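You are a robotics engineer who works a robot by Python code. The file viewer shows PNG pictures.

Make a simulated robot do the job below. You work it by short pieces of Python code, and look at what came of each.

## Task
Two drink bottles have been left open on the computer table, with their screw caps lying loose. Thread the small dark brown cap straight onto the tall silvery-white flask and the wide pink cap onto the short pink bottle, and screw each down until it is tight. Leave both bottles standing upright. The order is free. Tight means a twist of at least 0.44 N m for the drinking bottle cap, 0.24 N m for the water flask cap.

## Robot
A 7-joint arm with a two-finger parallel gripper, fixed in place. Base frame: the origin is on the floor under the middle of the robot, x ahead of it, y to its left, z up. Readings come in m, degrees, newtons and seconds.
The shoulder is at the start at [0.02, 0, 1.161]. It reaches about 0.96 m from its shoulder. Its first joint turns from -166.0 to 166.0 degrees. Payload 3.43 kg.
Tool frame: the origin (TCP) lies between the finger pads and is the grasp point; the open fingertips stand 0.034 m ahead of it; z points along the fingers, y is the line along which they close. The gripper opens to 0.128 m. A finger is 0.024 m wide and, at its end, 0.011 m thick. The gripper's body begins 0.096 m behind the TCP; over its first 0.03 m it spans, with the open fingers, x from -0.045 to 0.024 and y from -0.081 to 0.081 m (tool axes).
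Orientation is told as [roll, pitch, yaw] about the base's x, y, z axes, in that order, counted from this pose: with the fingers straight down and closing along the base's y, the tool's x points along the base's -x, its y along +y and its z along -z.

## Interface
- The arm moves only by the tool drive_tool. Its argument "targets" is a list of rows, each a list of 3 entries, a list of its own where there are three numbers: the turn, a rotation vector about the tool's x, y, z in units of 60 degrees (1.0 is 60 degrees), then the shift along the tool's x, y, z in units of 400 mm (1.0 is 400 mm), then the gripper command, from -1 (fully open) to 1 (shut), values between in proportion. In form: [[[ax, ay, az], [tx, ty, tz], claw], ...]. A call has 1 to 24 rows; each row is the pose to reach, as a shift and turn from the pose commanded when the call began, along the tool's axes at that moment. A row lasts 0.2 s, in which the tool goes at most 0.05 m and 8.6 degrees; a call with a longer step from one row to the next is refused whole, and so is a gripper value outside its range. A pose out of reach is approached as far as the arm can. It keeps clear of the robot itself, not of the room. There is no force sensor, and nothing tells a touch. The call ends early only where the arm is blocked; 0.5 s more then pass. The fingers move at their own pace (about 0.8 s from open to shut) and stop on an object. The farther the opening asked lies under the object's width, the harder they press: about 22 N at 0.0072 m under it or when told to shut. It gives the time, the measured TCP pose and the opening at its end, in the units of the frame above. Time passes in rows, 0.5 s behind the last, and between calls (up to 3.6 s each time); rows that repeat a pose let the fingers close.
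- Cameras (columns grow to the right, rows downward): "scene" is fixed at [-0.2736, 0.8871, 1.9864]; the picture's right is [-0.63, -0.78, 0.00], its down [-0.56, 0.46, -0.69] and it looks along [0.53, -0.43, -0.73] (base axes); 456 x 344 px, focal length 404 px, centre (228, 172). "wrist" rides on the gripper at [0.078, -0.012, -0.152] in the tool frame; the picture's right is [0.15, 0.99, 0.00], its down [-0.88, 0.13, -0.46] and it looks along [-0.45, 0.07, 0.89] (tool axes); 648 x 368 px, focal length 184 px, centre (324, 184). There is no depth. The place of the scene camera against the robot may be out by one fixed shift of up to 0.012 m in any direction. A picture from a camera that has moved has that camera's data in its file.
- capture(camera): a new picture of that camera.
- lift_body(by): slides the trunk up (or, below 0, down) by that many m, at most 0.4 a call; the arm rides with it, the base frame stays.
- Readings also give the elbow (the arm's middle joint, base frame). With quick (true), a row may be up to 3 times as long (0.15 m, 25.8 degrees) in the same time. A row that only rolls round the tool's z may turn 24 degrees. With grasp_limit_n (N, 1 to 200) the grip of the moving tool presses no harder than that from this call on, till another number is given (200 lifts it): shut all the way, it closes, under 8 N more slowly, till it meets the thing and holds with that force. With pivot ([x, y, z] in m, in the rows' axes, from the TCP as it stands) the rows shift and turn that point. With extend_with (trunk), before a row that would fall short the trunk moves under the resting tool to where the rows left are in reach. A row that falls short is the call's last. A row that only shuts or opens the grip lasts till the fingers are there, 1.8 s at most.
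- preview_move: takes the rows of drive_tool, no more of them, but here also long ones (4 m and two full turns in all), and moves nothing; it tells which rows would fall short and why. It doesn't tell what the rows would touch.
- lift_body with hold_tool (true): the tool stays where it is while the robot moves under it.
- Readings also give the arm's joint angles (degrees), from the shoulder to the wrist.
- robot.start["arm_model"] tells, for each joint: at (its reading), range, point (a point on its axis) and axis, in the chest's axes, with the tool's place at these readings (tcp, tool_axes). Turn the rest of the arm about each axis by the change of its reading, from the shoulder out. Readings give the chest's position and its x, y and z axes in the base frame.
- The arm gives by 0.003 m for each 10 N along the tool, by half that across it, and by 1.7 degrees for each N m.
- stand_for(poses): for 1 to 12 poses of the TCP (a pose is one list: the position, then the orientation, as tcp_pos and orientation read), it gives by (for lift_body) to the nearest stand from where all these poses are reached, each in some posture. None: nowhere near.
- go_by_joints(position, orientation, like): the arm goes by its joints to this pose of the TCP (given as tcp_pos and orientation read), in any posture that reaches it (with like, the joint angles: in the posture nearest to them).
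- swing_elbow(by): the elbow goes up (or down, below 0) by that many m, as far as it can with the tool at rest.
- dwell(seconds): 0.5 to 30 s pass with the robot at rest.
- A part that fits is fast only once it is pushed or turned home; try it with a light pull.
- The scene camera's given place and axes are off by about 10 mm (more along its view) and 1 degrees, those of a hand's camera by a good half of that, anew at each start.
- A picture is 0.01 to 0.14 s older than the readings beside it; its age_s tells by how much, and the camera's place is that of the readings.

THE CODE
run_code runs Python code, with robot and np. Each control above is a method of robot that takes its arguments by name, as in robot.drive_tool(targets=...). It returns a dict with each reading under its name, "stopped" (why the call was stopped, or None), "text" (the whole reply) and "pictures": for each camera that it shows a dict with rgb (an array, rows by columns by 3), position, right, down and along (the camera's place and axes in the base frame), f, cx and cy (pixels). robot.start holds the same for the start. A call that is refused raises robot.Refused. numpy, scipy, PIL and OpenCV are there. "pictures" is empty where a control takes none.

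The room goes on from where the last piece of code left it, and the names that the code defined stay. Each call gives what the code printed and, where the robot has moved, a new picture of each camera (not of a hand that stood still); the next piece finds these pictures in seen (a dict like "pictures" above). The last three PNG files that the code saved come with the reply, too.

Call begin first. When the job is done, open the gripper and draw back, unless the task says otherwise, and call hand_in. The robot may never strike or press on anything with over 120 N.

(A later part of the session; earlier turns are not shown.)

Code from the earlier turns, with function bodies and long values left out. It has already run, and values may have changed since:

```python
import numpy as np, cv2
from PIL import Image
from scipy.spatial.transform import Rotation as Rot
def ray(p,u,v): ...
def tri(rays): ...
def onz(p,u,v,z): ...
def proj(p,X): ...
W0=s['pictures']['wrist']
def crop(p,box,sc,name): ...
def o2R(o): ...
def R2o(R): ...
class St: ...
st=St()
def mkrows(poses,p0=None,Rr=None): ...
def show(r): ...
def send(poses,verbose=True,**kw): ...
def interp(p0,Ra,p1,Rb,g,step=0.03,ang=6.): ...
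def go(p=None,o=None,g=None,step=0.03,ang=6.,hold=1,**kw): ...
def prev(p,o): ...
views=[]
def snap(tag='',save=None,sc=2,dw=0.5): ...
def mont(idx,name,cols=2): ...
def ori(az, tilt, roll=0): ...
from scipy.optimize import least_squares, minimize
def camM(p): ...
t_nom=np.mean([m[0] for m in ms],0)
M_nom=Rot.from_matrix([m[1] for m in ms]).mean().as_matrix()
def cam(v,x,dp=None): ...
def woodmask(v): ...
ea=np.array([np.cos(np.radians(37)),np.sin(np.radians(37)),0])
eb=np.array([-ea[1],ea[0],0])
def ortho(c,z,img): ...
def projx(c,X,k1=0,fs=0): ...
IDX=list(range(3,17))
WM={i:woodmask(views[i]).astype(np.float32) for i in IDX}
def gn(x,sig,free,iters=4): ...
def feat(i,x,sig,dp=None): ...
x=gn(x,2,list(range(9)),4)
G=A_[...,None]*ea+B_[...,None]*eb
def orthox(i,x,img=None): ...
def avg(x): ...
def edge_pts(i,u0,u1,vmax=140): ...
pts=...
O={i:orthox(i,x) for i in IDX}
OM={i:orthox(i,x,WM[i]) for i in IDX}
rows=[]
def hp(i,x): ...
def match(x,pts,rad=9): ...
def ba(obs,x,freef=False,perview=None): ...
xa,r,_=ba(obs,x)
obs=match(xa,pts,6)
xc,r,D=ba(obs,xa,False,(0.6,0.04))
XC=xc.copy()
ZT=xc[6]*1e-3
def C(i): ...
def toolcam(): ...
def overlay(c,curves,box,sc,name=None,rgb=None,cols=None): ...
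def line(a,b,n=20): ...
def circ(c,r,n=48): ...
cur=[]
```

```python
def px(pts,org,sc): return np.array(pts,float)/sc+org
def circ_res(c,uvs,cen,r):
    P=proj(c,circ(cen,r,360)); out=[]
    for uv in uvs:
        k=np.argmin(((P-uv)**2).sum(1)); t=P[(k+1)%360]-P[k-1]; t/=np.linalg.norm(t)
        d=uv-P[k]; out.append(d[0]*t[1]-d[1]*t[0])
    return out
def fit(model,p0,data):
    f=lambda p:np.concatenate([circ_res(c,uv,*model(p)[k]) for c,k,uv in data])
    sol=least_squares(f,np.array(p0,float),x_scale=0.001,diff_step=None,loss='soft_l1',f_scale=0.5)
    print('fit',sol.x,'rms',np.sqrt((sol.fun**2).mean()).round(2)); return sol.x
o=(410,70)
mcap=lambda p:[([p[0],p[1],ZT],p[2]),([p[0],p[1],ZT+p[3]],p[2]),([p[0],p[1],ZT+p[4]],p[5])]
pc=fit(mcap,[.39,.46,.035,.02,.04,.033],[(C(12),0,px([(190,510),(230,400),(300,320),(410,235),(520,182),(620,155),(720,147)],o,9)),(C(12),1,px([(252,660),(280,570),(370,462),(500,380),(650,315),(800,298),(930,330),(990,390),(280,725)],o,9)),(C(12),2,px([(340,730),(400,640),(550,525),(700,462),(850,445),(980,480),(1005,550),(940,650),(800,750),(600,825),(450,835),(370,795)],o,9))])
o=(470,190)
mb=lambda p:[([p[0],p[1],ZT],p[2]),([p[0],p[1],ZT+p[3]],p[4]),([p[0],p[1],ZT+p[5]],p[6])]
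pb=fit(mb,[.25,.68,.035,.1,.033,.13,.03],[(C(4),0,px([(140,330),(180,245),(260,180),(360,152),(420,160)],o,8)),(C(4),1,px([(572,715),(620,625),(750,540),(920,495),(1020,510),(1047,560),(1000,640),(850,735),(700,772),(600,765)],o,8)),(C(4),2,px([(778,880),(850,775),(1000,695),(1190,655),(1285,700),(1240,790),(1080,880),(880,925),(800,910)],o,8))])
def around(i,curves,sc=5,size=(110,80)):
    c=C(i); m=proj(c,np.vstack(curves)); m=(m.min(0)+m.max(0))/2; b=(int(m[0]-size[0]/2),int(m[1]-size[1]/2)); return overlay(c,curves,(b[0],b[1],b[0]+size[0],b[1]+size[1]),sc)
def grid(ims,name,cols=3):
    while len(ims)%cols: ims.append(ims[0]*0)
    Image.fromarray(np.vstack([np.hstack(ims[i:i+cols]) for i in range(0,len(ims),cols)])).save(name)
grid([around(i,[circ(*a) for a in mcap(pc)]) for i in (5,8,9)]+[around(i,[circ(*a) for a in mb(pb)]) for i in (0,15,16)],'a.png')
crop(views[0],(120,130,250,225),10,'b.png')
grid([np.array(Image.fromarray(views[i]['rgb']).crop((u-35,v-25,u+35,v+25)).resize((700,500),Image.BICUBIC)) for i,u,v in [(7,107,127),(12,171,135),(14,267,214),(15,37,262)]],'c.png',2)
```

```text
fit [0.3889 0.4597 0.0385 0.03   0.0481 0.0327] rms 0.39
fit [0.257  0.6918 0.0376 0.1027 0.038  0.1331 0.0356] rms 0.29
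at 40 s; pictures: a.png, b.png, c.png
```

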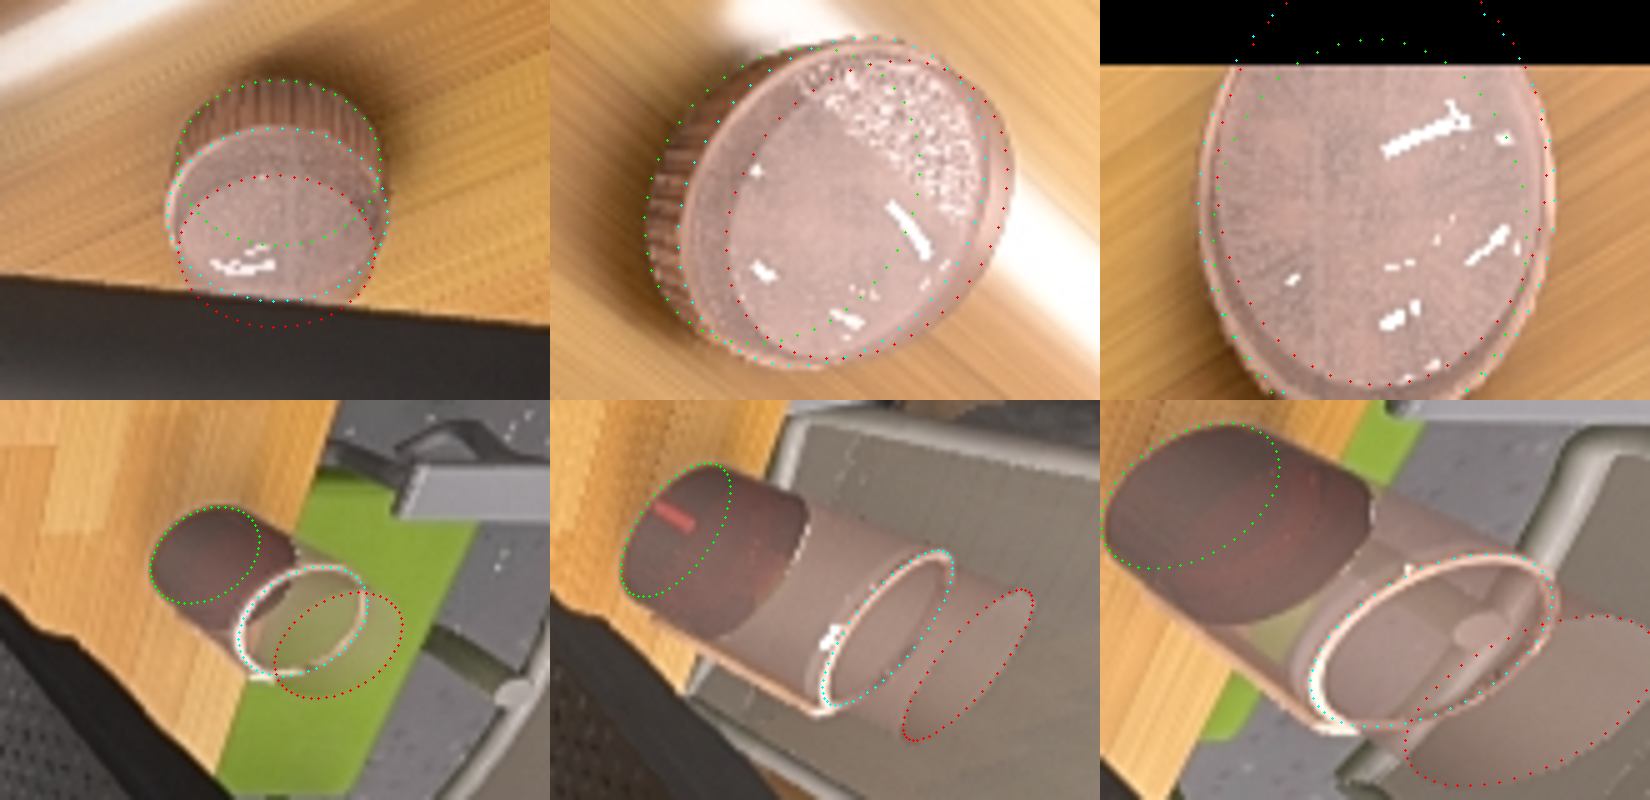

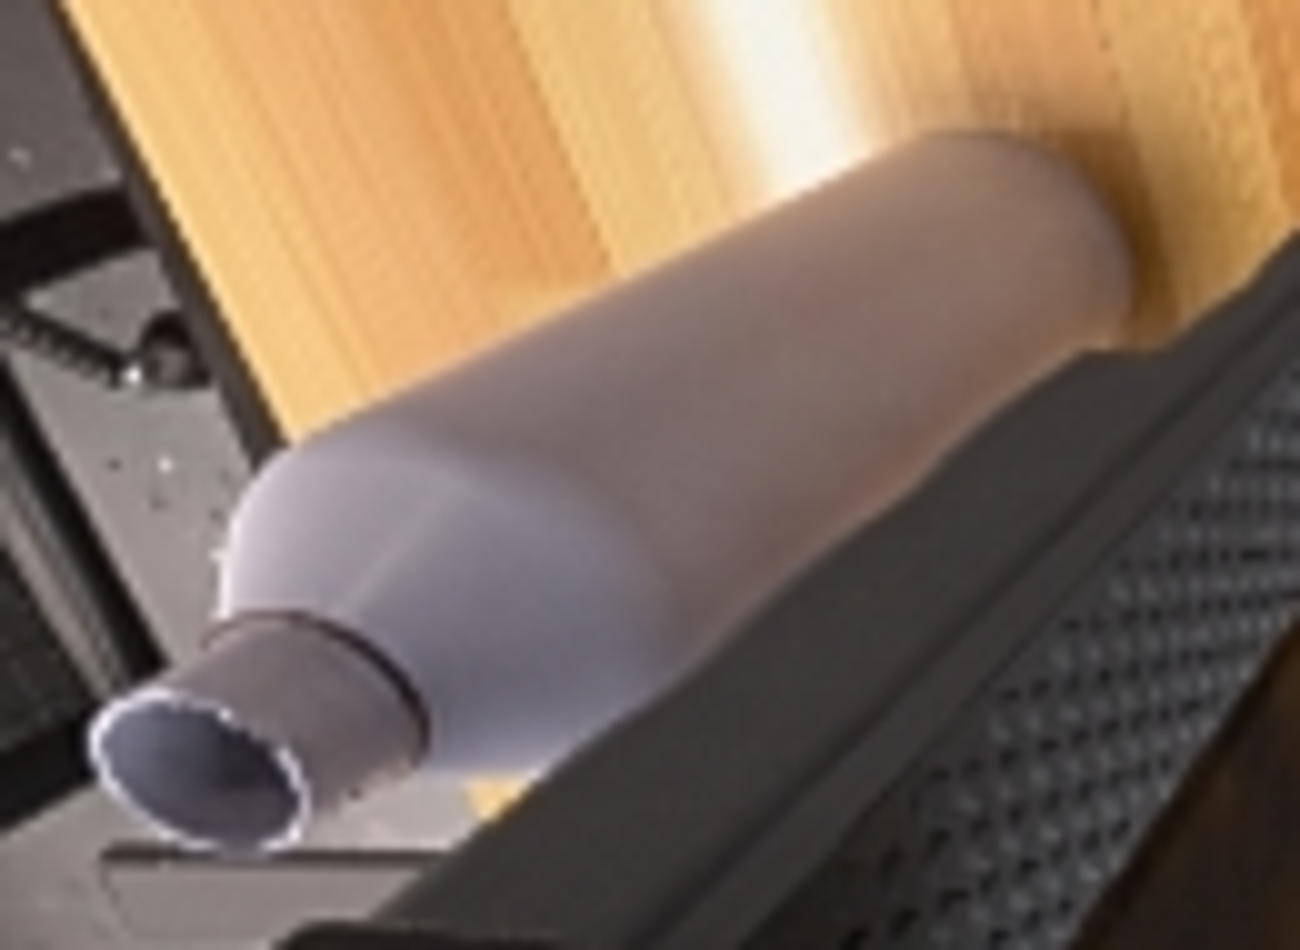

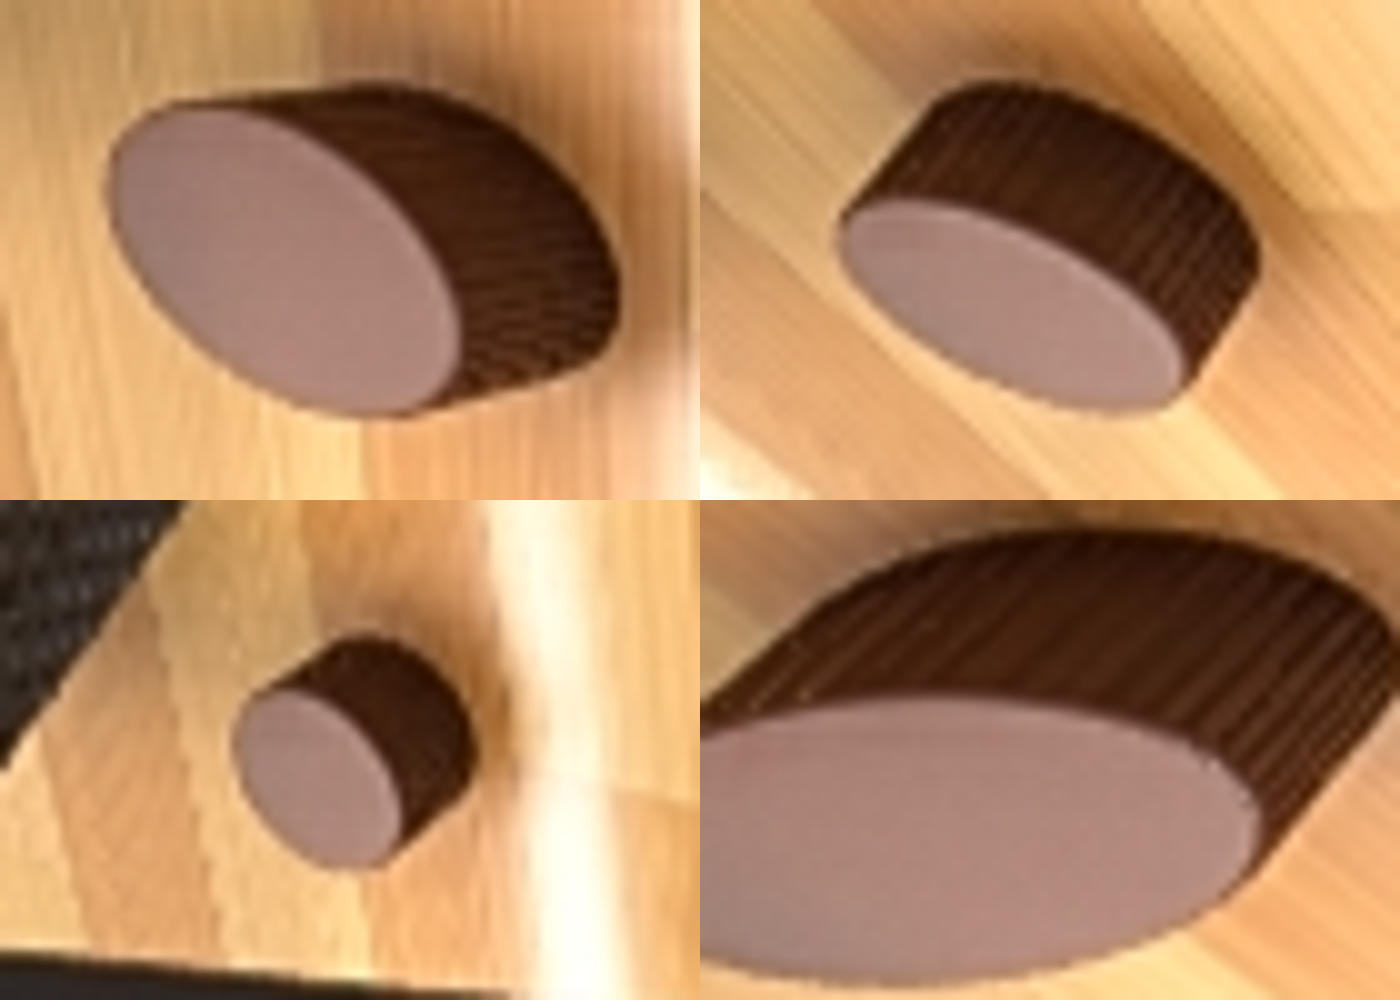

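```python
mbr=lambda p:[([p[0],p[1],ZT],p[2]),([p[0],p[1],ZT+p[3]],p[2])]
pbr=fit(mbr,[.68,.2,.02,.022],[
 (C(7),1,px([(108,190),(150,118),(230,104),(340,160),(430,260),(462,350),(420,410),(330,410),(220,355),(135,270)],(72,102),10)),
 (C(7),0,px([(400,82),(490,115),(570,190),(620,280),(605,350)],(72,102),10)),
 (C(12),1,px([(138,240),(200,198),(300,215),(420,285),(487,370),(420,415),(310,390),(190,315)],(136,110),10)),
 (C(12),0,px([(260,90),(330,80),(430,115),(520,185),(560,255)],(136,110),10)),
 (C(14),1,px([(232,240),(290,188),(360,230),(403,320),(350,372),(275,335)],(232,189),10)),
 (C(14),0,px([(360,133),(440,165),(477,245)],(232,189),10))])
mf=lambda p:[([p[0],p[1],ZT],p[2]),([p[0],p[1],ZT+p[3]],p[4]),([p[0],p[1],ZT+p[5]],p[4])]
o=(120,130)
pf=fit(mf,[.73,.09,.04,.28,.017,.25],[(C(0),0,px([(940,128),(1020,138),(1090,190),(1130,270),(1115,330)],o,10)),(C(0),1,px([(88,740),(120,695),(175,686),(260,728),(310,795),(290,845),(230,857),(140,815)],o,10)),(C(0),2,px([(230,622),(290,620),(360,660),(415,730)],o,10))])
grid([around(i,[circ(*a) for a in mf(pf)]+[circ([pf[0],pf[1],ZT+h],pf[2]) for h in (.1,.2)],3,(260,170)) for i in (0,3,14,16)],'a.png',2)
w0=cam(dict(W0),XC)
print('mon1 bottom corner',tri([ray(w0,925/2.5,503/2.5),ray(C(1),360/2,387/2),ray(C(0),512/2,367/2),ray(C(7),62,168)]))
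print('mon2 bottom corner',tri([ray(w0,1193/2.5,445/2.5),ray(C(0),740/2,437/2),ray(C(8),540,207)]))
print('table corners',onz(C(0),222/2,198/2,ZT),onz(C(0),974/2,172/2,ZT))
```

```text
fit [0.6852 0.19   0.0202 0.0249] rms 0.49
fit [0.7409 0.079  0.0435 0.3062 0.0191 0.2815] rms 0.27
mon1 bottom corner (array([0.6887, 0.2219, 0.8436]), [np.float64(0.0008683737113227597), np.float64(0.002685289002311254), np.float64(0.0007635816759797574), np.float64(0.0025504880830574356)])
mon2 bottom corner (array([0.5375, 0.5913, 0.8414]), [np.float64(0.0025983358765251235), np.float64(0.003152471840752961), np.float64(0.001467946207232022)])
table corners [ 0.7995 -0.2361  0.752 ] [0.0249 0.5398 0.752 ]
at 40 s; pictures: a.png
```

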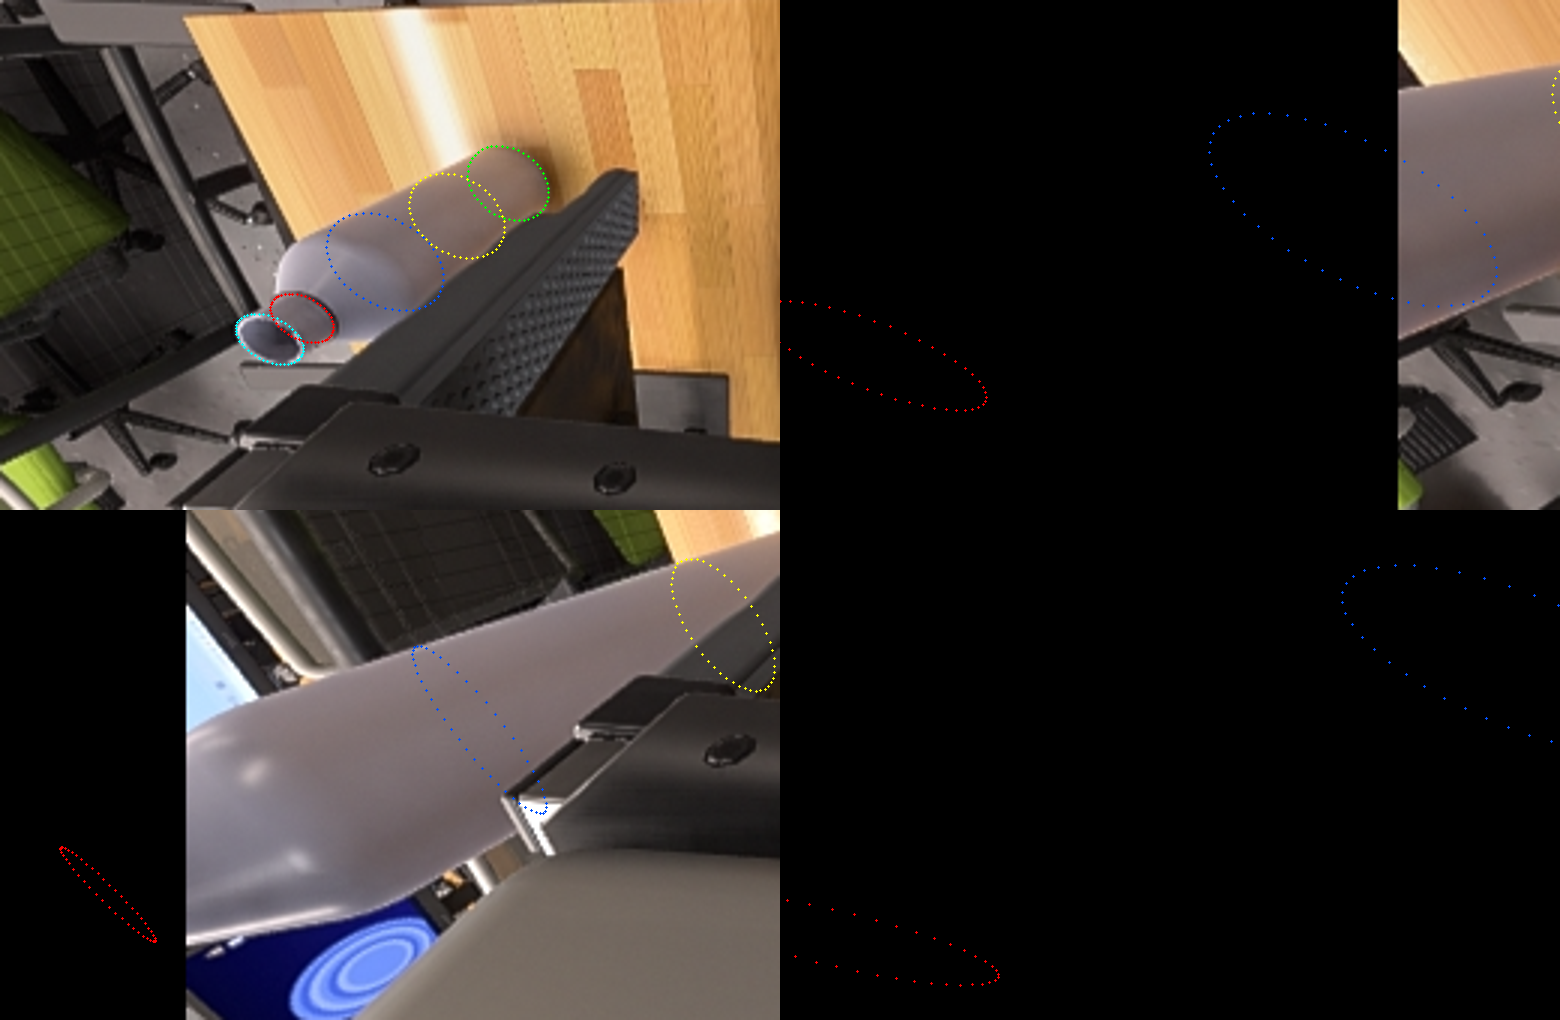

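```python
def prevp(p,R):
    r=robot.preview_move(targets=mkrows([(np.array(p,float),R,st.g)])); print(r['text'])
PB=np.array([pb[0],pb[1],ZT])
azb=np.degrees(np.arctan2(PB[1],PB[0]-0.02)); print(azb)
prevp(PB+[0,0,0.07],ori(azb,40))
go([0.24,0.55,0.98],ori(azb,0),verbose=False); snap('pb0','a.png')
go([0.24,0.60,0.95],ori(azb,25),verbose=False); snap('pb1','b.png')
```

```text
71.08683196052152
every row is in reach
pb0 17 [0.2412, 0.5509, 0.9829] [-0.1, -0.2, 71.1] err mm [1.2 0.9 2.9] [-45.3, 43.9, 40.0, 72.1, -27.8, 73.3, 14.0]
pb1 18 [0.2415, 0.5993, 0.9503] [0.2, -24.9, 70.8] err mm [ 1.5 -0.7  0.3] [-43.9, 37.4, 36.3, 91.6, -36.4, 35.7, 24.7]
at 45 s; pictures: scene, wrist, a.png, b.png
```

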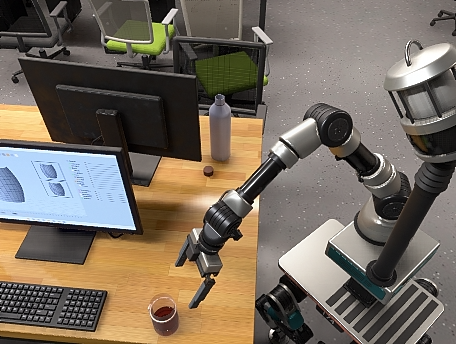

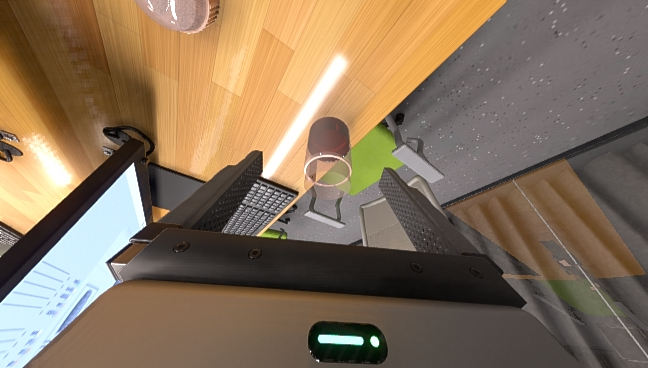

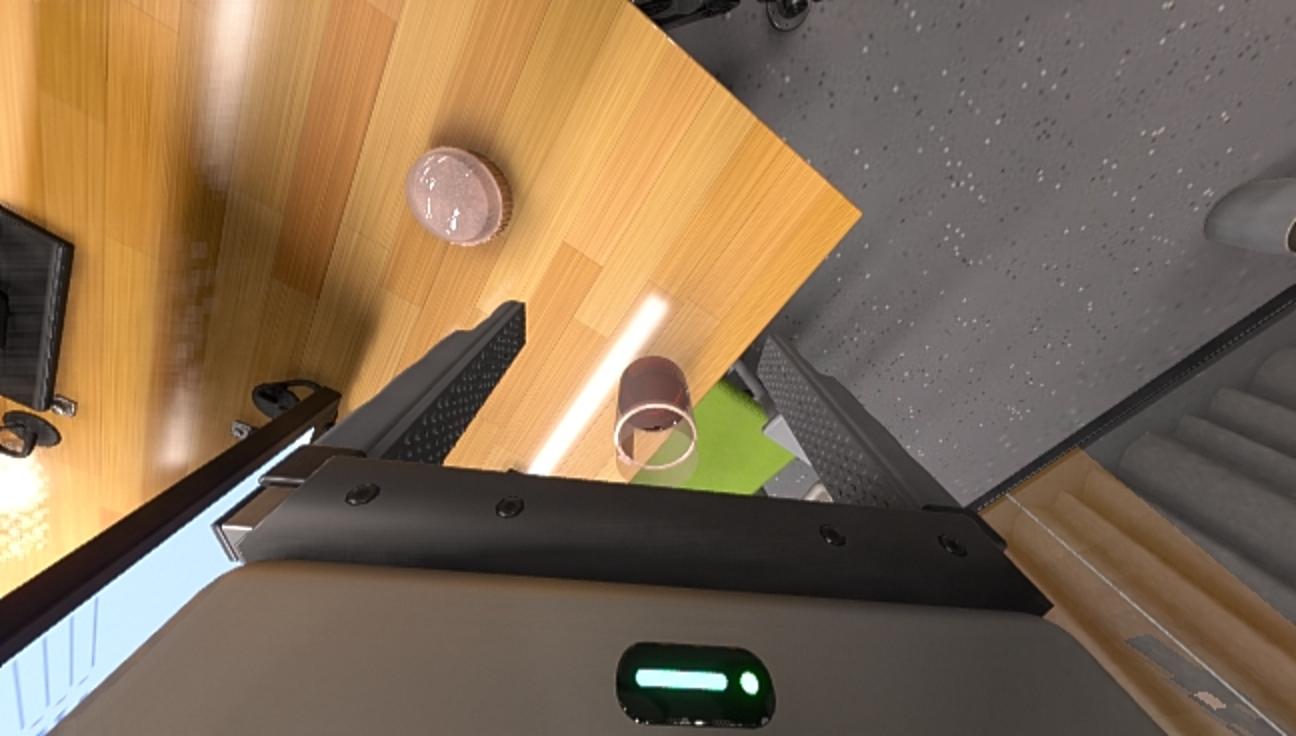

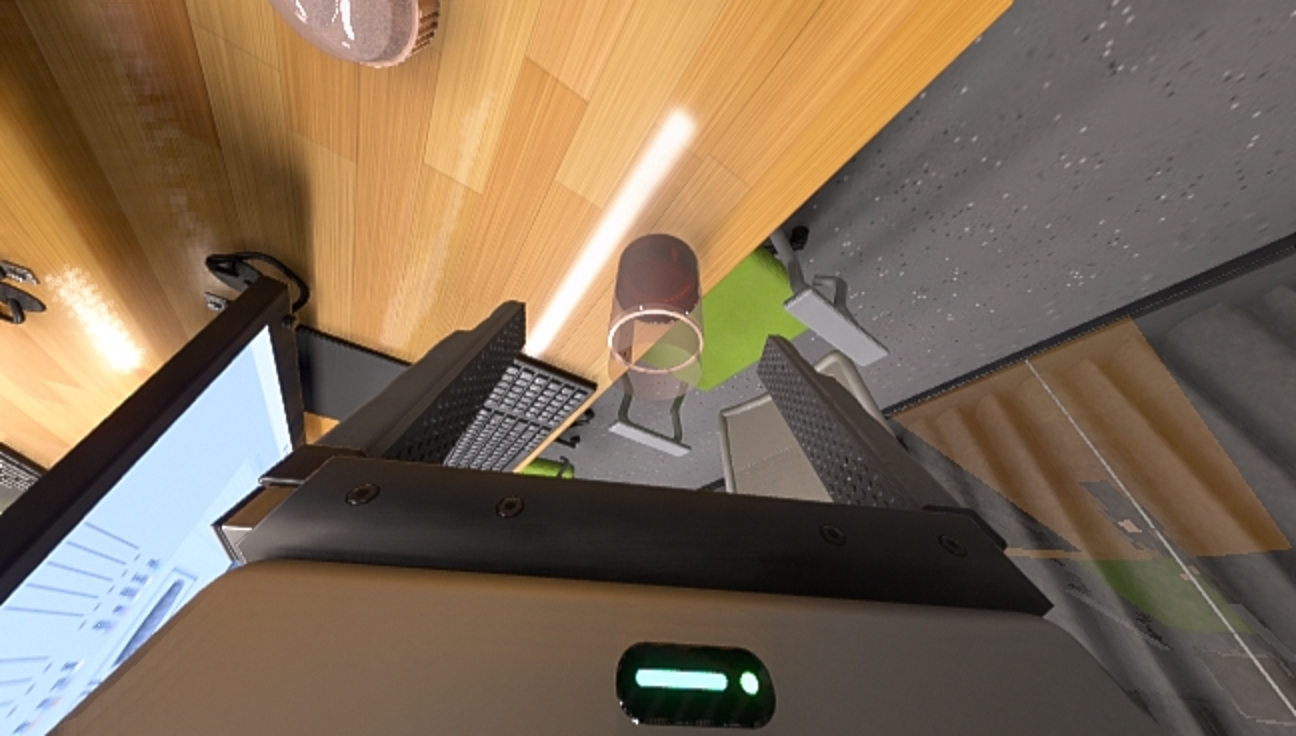

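```python
Rg=ori(azb,40); Pg=PB+[0,0,0.068]
go(Pg-Rg[:,2]*0.12,Rg,verbose=False,ang=4); snap('pb2')
go(Pg-Rg[:,2]*0.06,Rg,verbose=False,step=0.015); snap('pb3')
grid([around(i,[circ(*a) for a in mb(pb)],6,(140,150)) for i in (19,20)],'a.png',2)
```

```text
pb2 19 [0.2332, 0.6184, 0.9141] [-0.1, -39.9, 71.0] err mm [ 1.2 -0.5  2.2] [-65.6, 34.1, 6.9, 103.7, -53.4, 4.1, 51.1]
pb3 20 [0.2448, 0.6544, 0.8682] [0.0, -39.9, 71.0] err mm [ 0.3 -0.9  2.3] [-68.3, 43.3, 3.7, 95.3, -53.0, 2.5, 51.4]
at 49 s; pictures: scene, wrist, a.png
```

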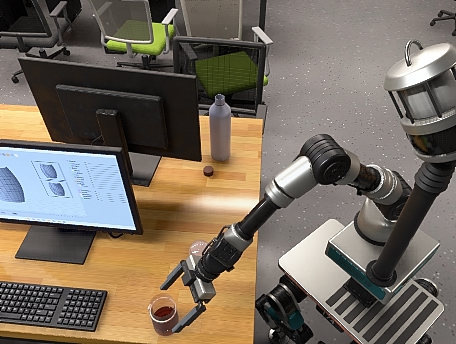

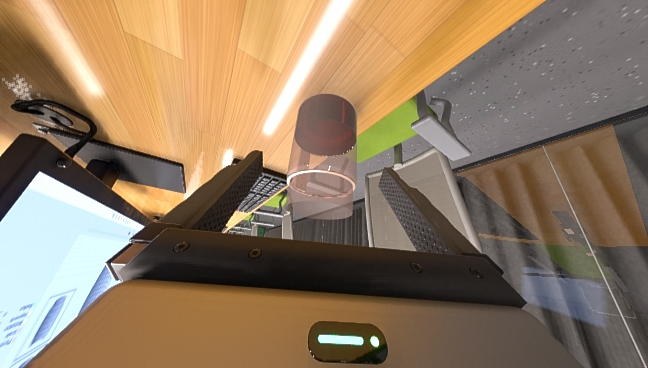

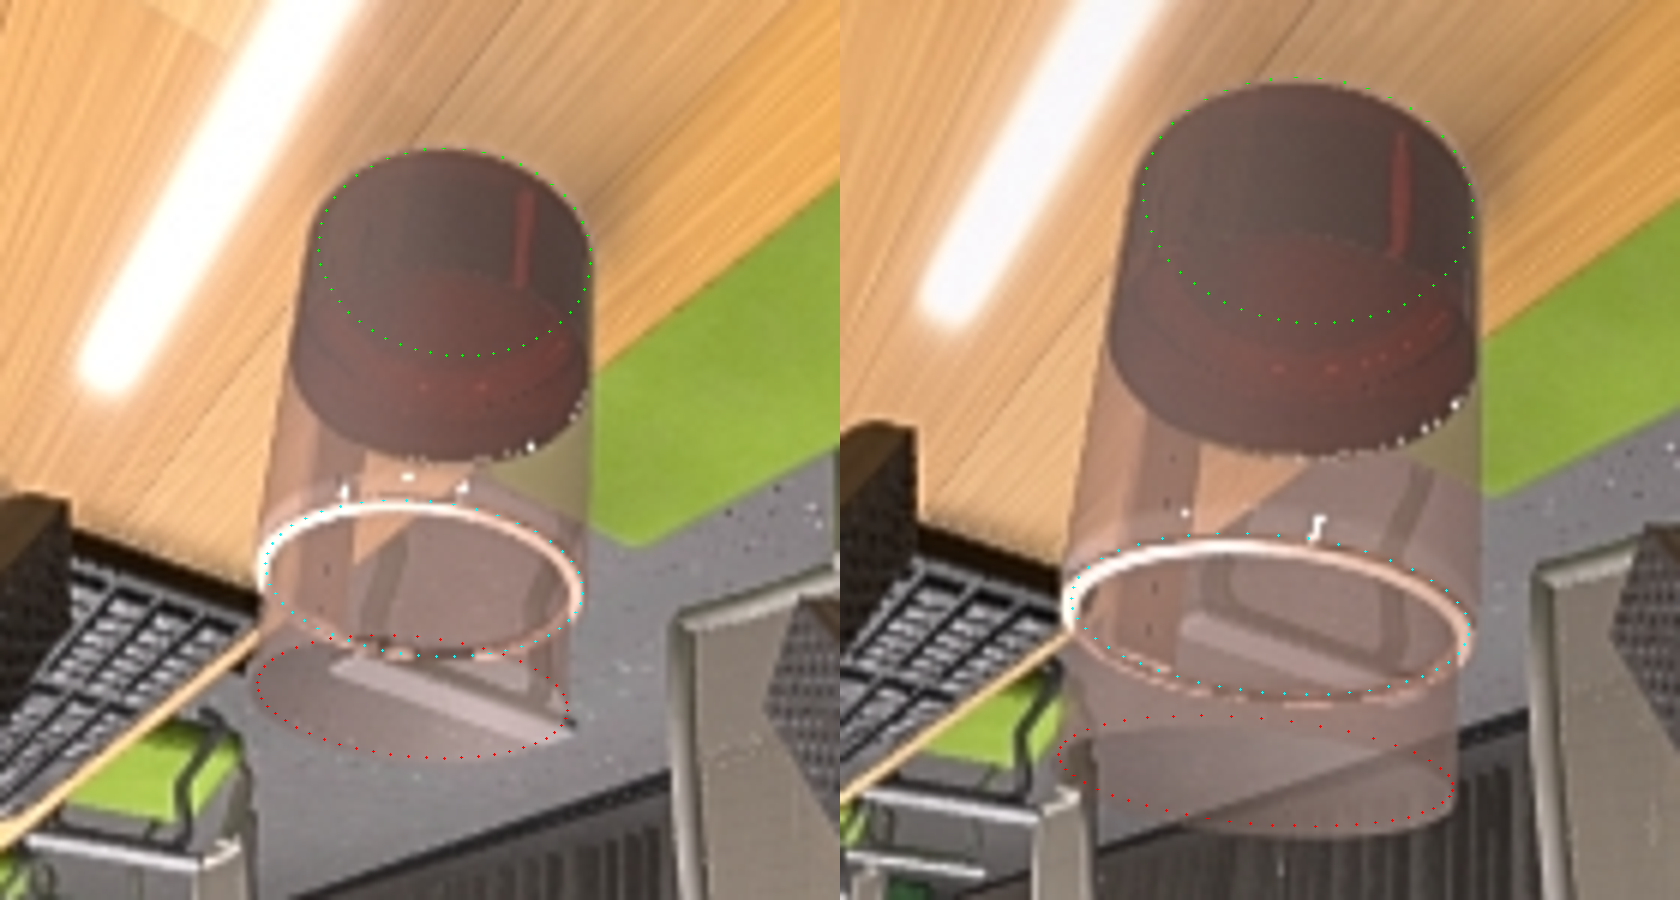

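```python
def gv(w): return float(np.clip(1-w/0.064,-1,1))
def grip(ws,**kw):
    return send([(st.p,st.R,gv(w)) for w in ws],**kw)
Pg=PB+[0,0.0005,0.066]
go(Pg,Rg,step=0.012)
grip([0.095,0.088,0.083,0.079,0.075,0.070,0.06,0.0])
p=snap('pbgrasp','a.png'); print(p['open'])
```

```text
t 51.1 p [0.2587, 0.692, 0.8216] o [0.0, -39.9, 71.1] open 0.1281 q [-67.9, 53.2, 4.6, 84.8, -52.6, 3.4, 50.0] stop None
t 53.9 p [0.2587, 0.6915, 0.8218] o [0.0, -39.9, 71.1] open 0.0792 q [-68.0, 53.2, 4.5, 85.0, -52.6, 3.3, 50.0] stop None
pbgrasp 21 [0.2587, 0.6915, 0.8218] [0.0, -39.9, 71.1] err mm [ 1.7 -0.8  3.8] [-68.0, 53.2, 4.5, 85.0, -52.6, 3.3, 50.0]
0.0792
at 54 s; pictures: scene, wrist, a.png
```

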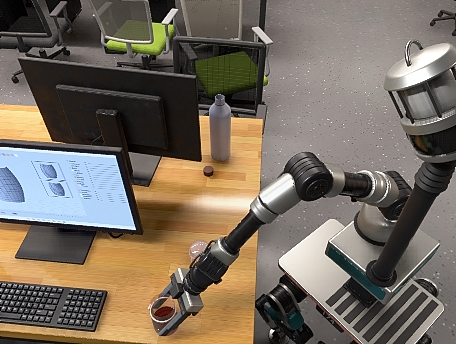

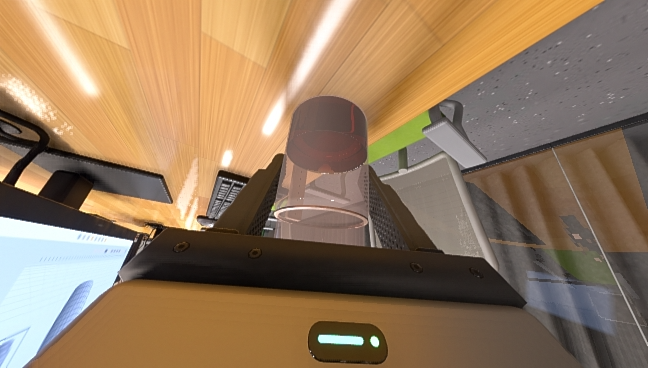

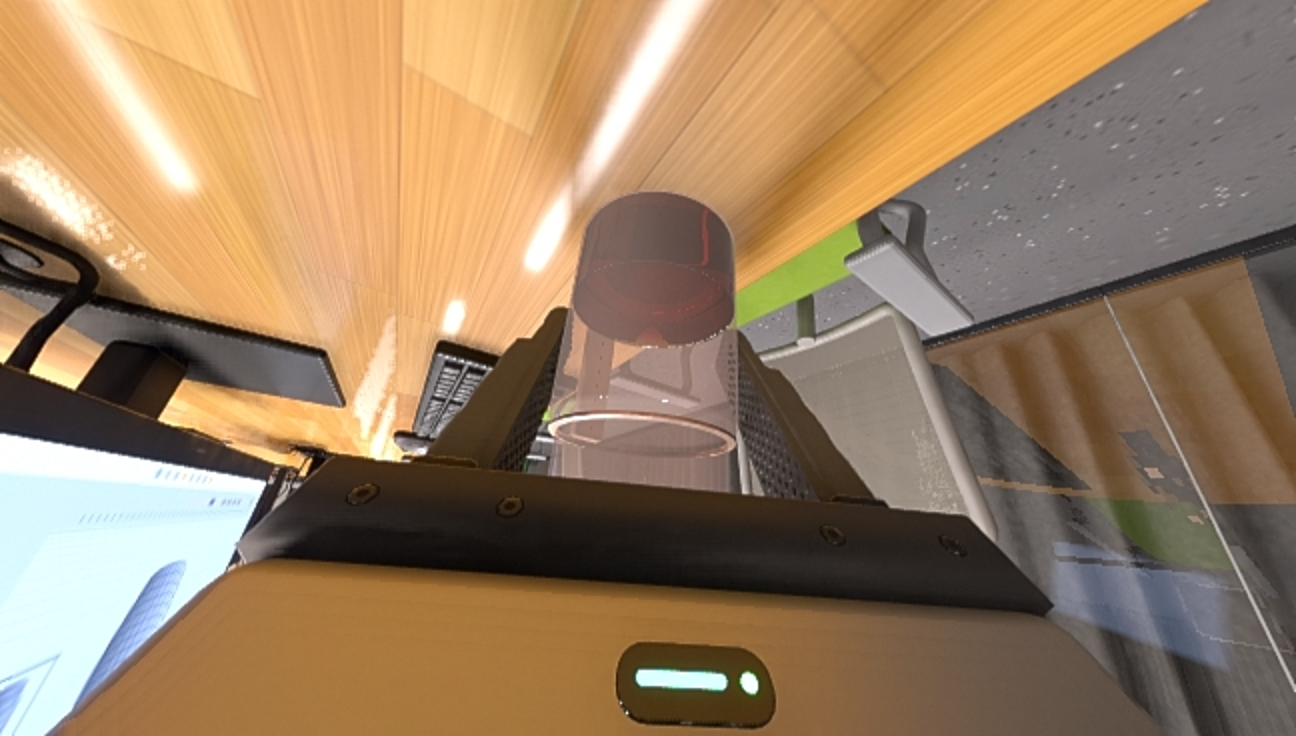

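```python
def smooth(p1,R1=None,step=0.015,ang=4,hold=1,**kw):
    p1=np.array(p1,float); R1=st.R if R1 is None else R1
    rv=Rot.from_matrix(R1@st.R.T).as_rotvec()
    n=max(2,int(np.ceil(max(np.linalg.norm(p1-st.p)/step,np.degrees(np.linalg.norm(rv))/ang)*1.57)))
    S=(1-np.cos(np.pi*np.arange(1,n+1)/n))/2
    ps=[(st.p+(p1-st.p)*a,Rot.from_rotvec(rv*a).as_matrix()@st.R,st.g) for a in S]
    return send(ps+[ps[-1]]*hold,**kw)
smooth(Pg+[0,0,0.012],step=0.005)
snap('lift')
W1=np.array([0.205,0.535,ZT])
prevp(W1+[0,0,0.078],Rg)
smooth(W1+[0,0,0.078],step=0.013)
snap('carried'); mont([21,22,23],'a.png')
```

```text
t 55.8 p [0.259, 0.6917, 0.8316] o [-0.1, -39.9, 71.1] open 0.0805 q [-66.8, 52.1, 6.3, 85.2, -52.6, 4.7, 49.0] stop None
lift 22 [0.259, 0.6915, 0.8314] [0.0, -39.9, 71.0] err mm [ 2.  -0.8  1.4] [-66.6, 52.1, 6.5, 85.2, -52.6, 4.7, 49.0]
every row is in reach
t 61.4 p [0.2065, 0.5332, 0.8315] o [-0.1, -39.8, 70.9] open 0.079 q [-96.2, 39.7, -29.9, 122.2, -35.8, -23.1, 46.8] stop None
carried 23 [0.2062, 0.5329, 0.8318] [0.0, -39.9, 70.9] err mm [ 1.2 -2.1  1.8] [-96.2, 39.6, -29.9, 122.3, -35.8, -23.1, 46.7]
at 62 s; pictures: scene, wrist, a.png
```

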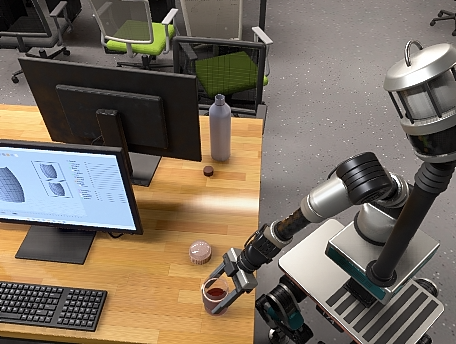

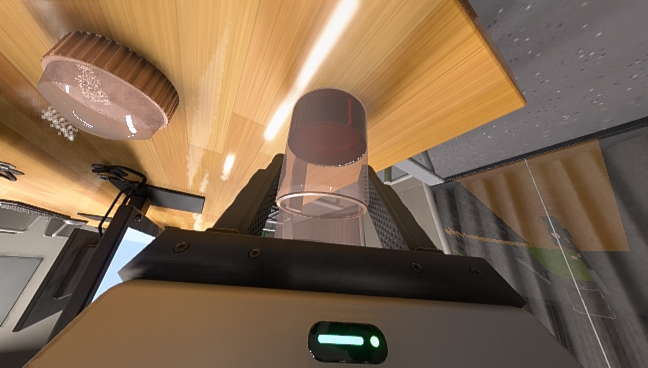

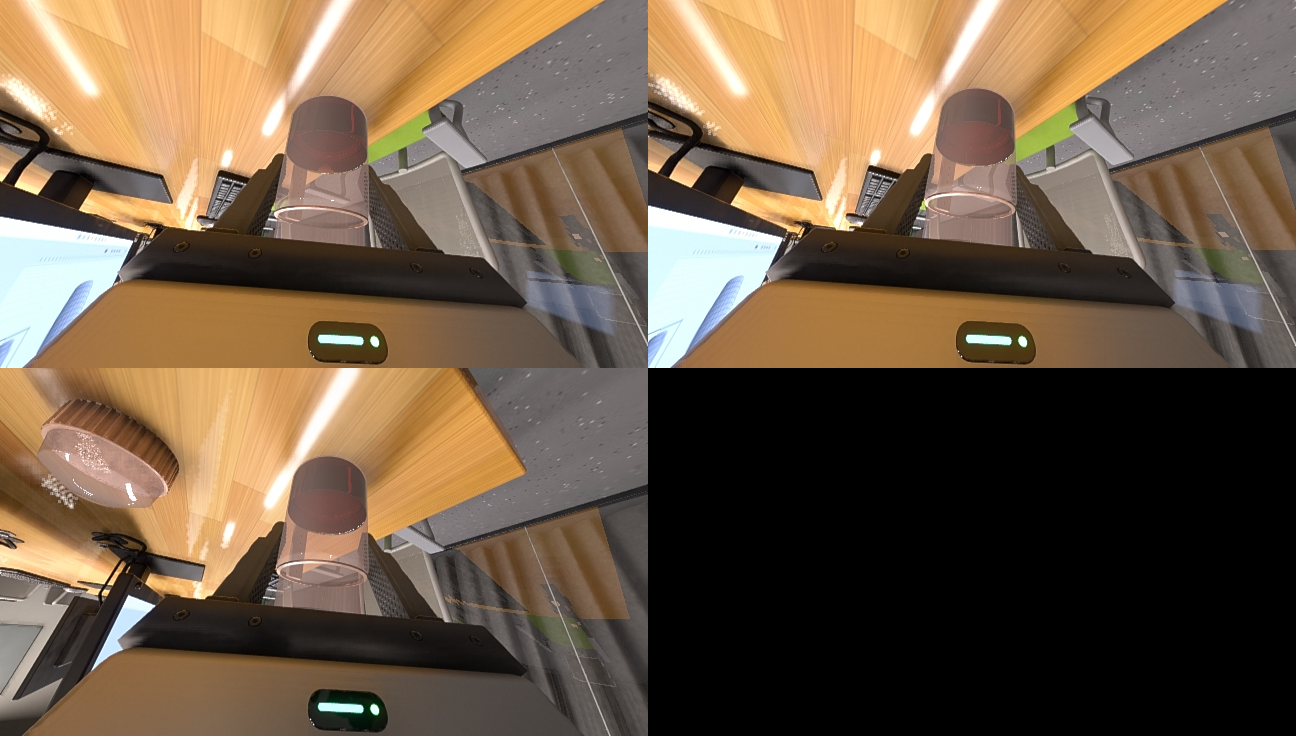

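```python
print([views[i]['open'] for i in (21,22,23)], st.g)
def bot(xy,dz=0): return [circ([xy[0],xy[1],ZT+dz],0.039),circ([xy[0],xy[1],ZT+dz+pb[3]],pb[4]),circ([xy[0],xy[1],ZT+dz+pb[5]],pb[6])]
grid([overlay(C(i),bot(xy),(270,75,385,250),5) for i,xy in ((21,PB),(22,PB),(23,W1))],'a.png')
```

```text
[0.0792, 0.0789, 0.079] 1.0
at 62 s; pictures: a.png
```

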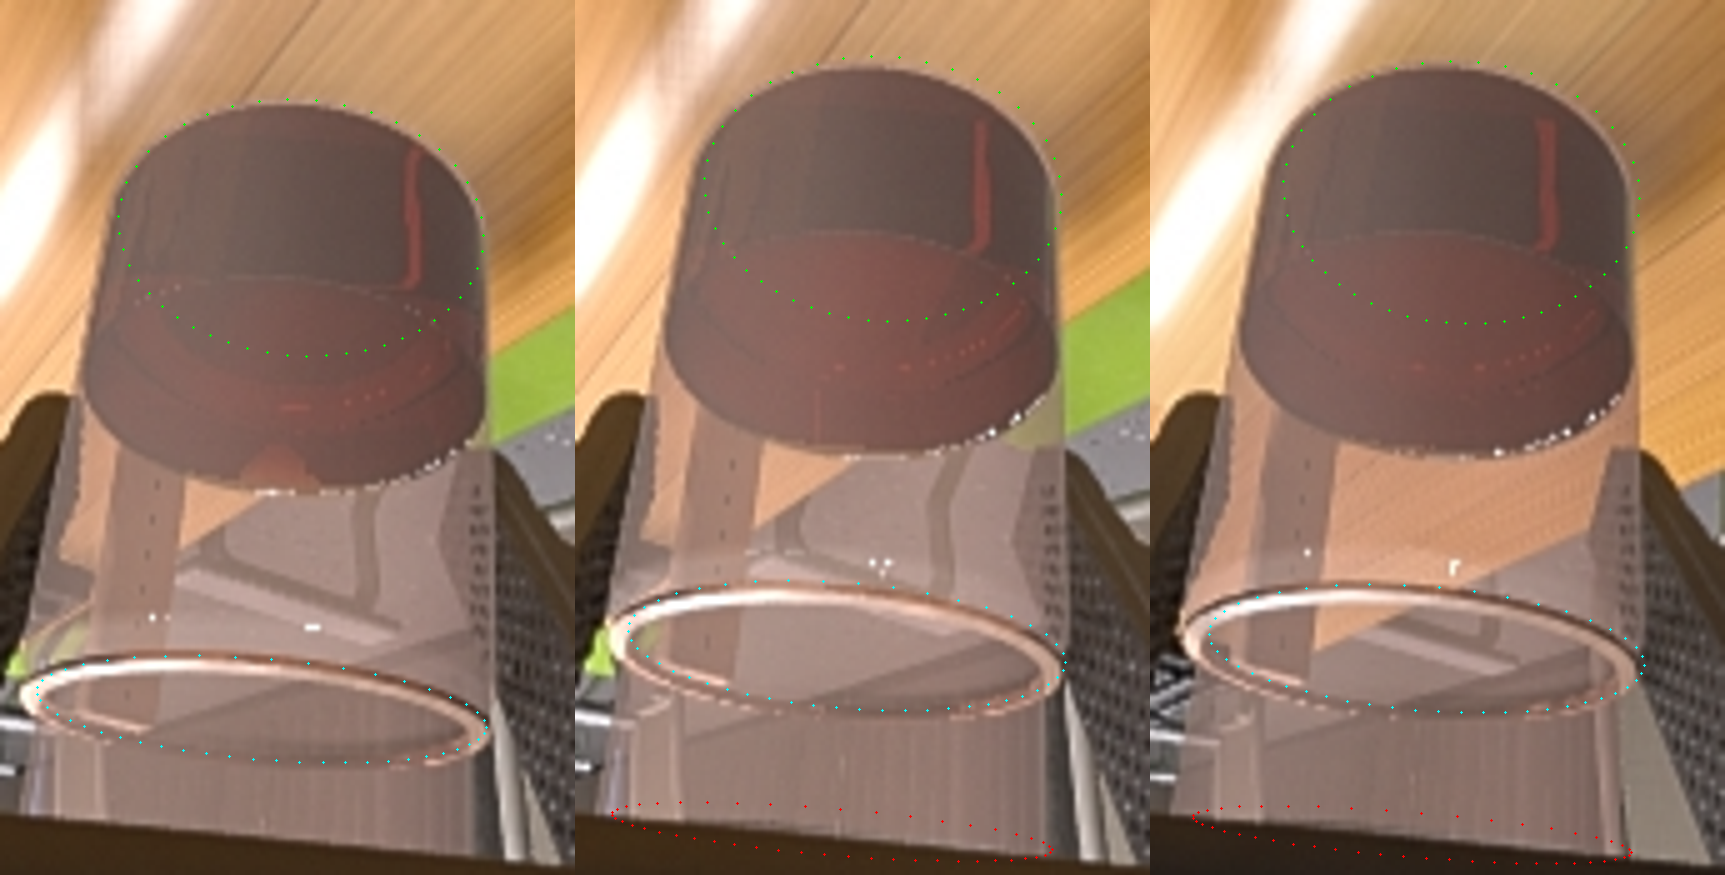

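```python
p0=st.p.copy()
for k in range(3):
    r=send([(p0+[0,0,0.002*(k+1)],st.R,1.0)]); 
snap('lift2')
print(r['text'])
grid([overlay(C(i),bot(xy),(270,75,385,250),5) for i,xy in ((23,W1),(24,W1))],'a.png',2)
```

```text
t 62.5 p [0.2049, 0.533, 0.8329] o [0.0, -39.9, 70.9] open 0.079 q [-96.4, 39.4, -29.9, 122.4, -35.7, -22.9, 46.7] stop None
t 63.0 p [0.206, 0.5339, 0.8365] o [0.0, -39.9, 70.9] open 0.079 q [-96.2, 39.0, -29.7, 122.3, -36.0, -22.5, 46.8] stop None
t 63.9 p [0.2056, 0.5337, 0.8367] o [0.0, -39.9, 70.9] open 0.079 q [-96.1, 38.6, -29.6, 122.3, -36.3, -22.2, 46.9] stop None
lift2 24 [0.2056, 0.5336, 0.8366] [0.0, -39.9, 70.9] err mm [ 0.6 -1.4  0.6] [-96.1, 38.6, -29.6, 122.3, -36.3, -22.2, 46.9]
time: 63.9
tcp_pos: [0.2056, 0.5337, 0.8367]
orientation: [0.0, -39.9, 70.9]
opening: 0.079
joint angles: [-96.1, 38.6, -29.6, 122.3, -36.3, -22.2, 46.9]
elbow: [0.0099, 0.2488, 1.3232]
joints allow a turn about the tool's z of: [300.0, -40.0]
trunk travel left (down, up): [-0.125, 0.199]
chest position: [0.0001, 0.0007, 1.0604]
chest axes: [[1.0, 0.0, -0.0001], [0.0, 1.0, -0.0002], [0.0001, 0.0002, 1.0]]
at 64 s; pictures: scene, wrist, a.png
```

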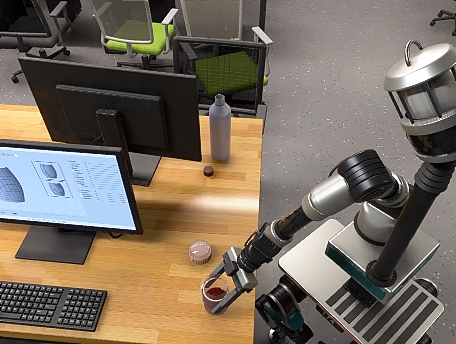

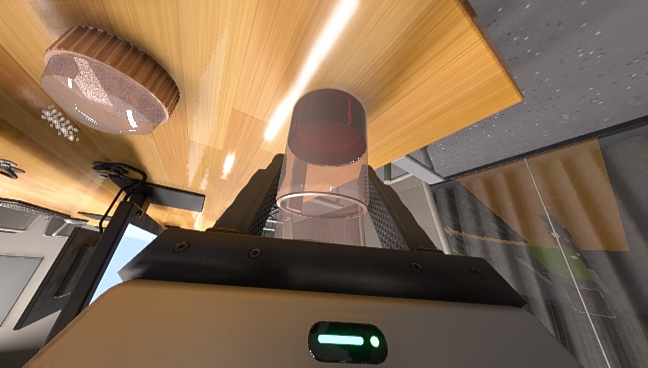

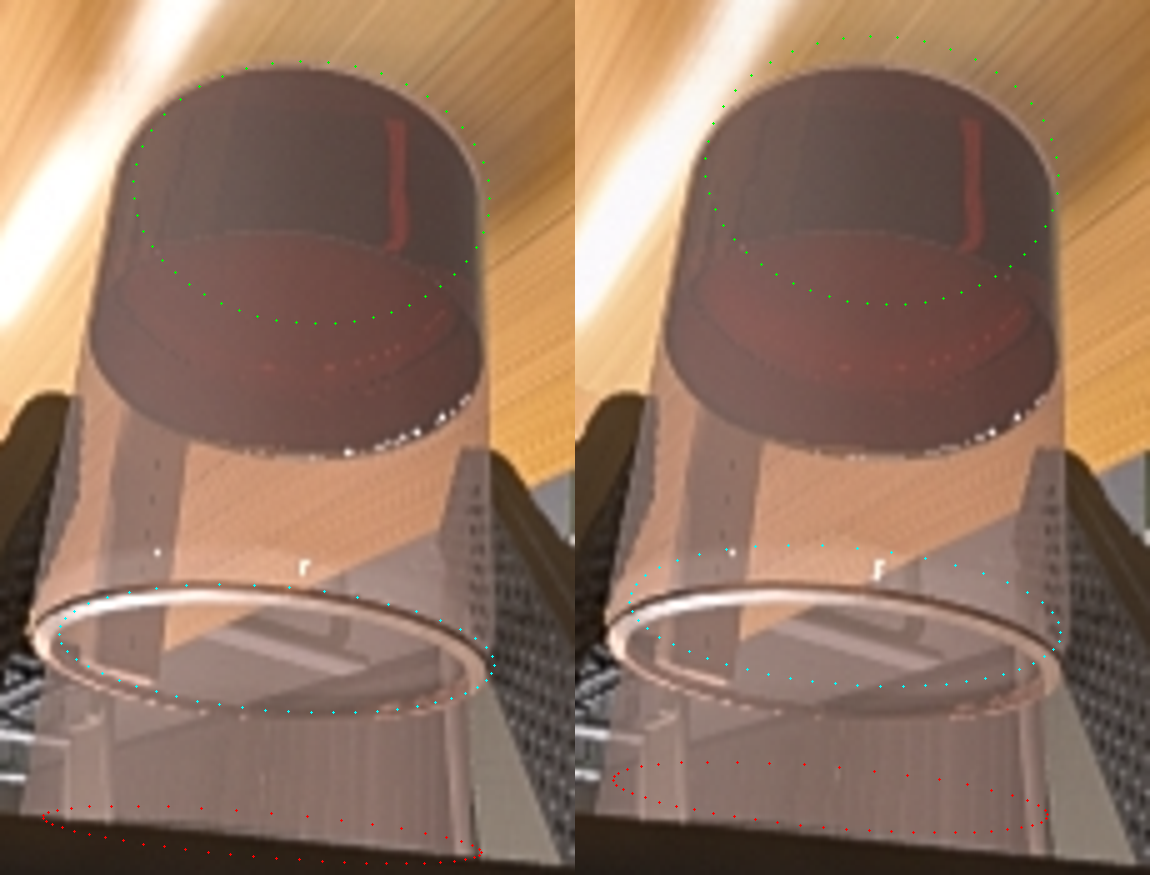

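```python
smooth(p0+[0,0,-0.001],step=0.003,hold=2)
def setg(w,wait=1.5,**kw):
    r=send([(st.p,st.R,gv(w))],verbose=False,**kw); a=r['opening']
    if wait: st.last=robot.dwell(seconds=wait)
    print('grip',a,st.last['opening'],'t',st.last['time'])
setg(0.128,1.0)
smooth(st.p-Rg[:,2]*0.06+[0,0,0.03],step=0.02)
snap('after')
smooth([0.20,0.50,0.96],ori(70,0),step=0.025,ang=7)
snap('above')
grid([overlay(C(i),bot(W1),(250,60,400,250),5) for i in (25,26)],'a.png',2)
```

```text
t 65.7 p [0.2065, 0.5325, 0.8298] o [0.1, -39.9, 70.9] open 0.079 q [-96.0, 39.6, -29.7, 122.3, -35.6, -23.2, 46.4] stop None
grip 0.1278 0.1278 t 67.5
t 69.9 p [0.1951, 0.4994, 0.9054] o [0.3, -39.9, 70.8] open 0.1278 q [-79.8, 21.3, -10.4, 129.4, -18.8, -11.0, 20.3] stop None
after 25 [0.195, 0.4993, 0.9054] [0.3, -39.9, 70.8] err mm [2.5 0.8 0.5] [-79.7, 21.3, -10.3, 129.4, -18.8, -10.9, 20.3]
t 72.7 p [0.2015, 0.4992, 0.9603] o [0.0, -0.1, 70.0] open 0.1278 q [-53.2, 31.5, 23.3, 90.4, -13.6, 60.9, 9.9] stop None
above 26 [0.2014, 0.4991, 0.9601] [0.0, -0.1, 70.0] err mm [ 1.4 -0.9  0.1] [-53.2, 31.5, 23.3, 90.4, -13.6, 60.9, 9.9]
at 73 s; pictures: scene, wrist, a.png
```

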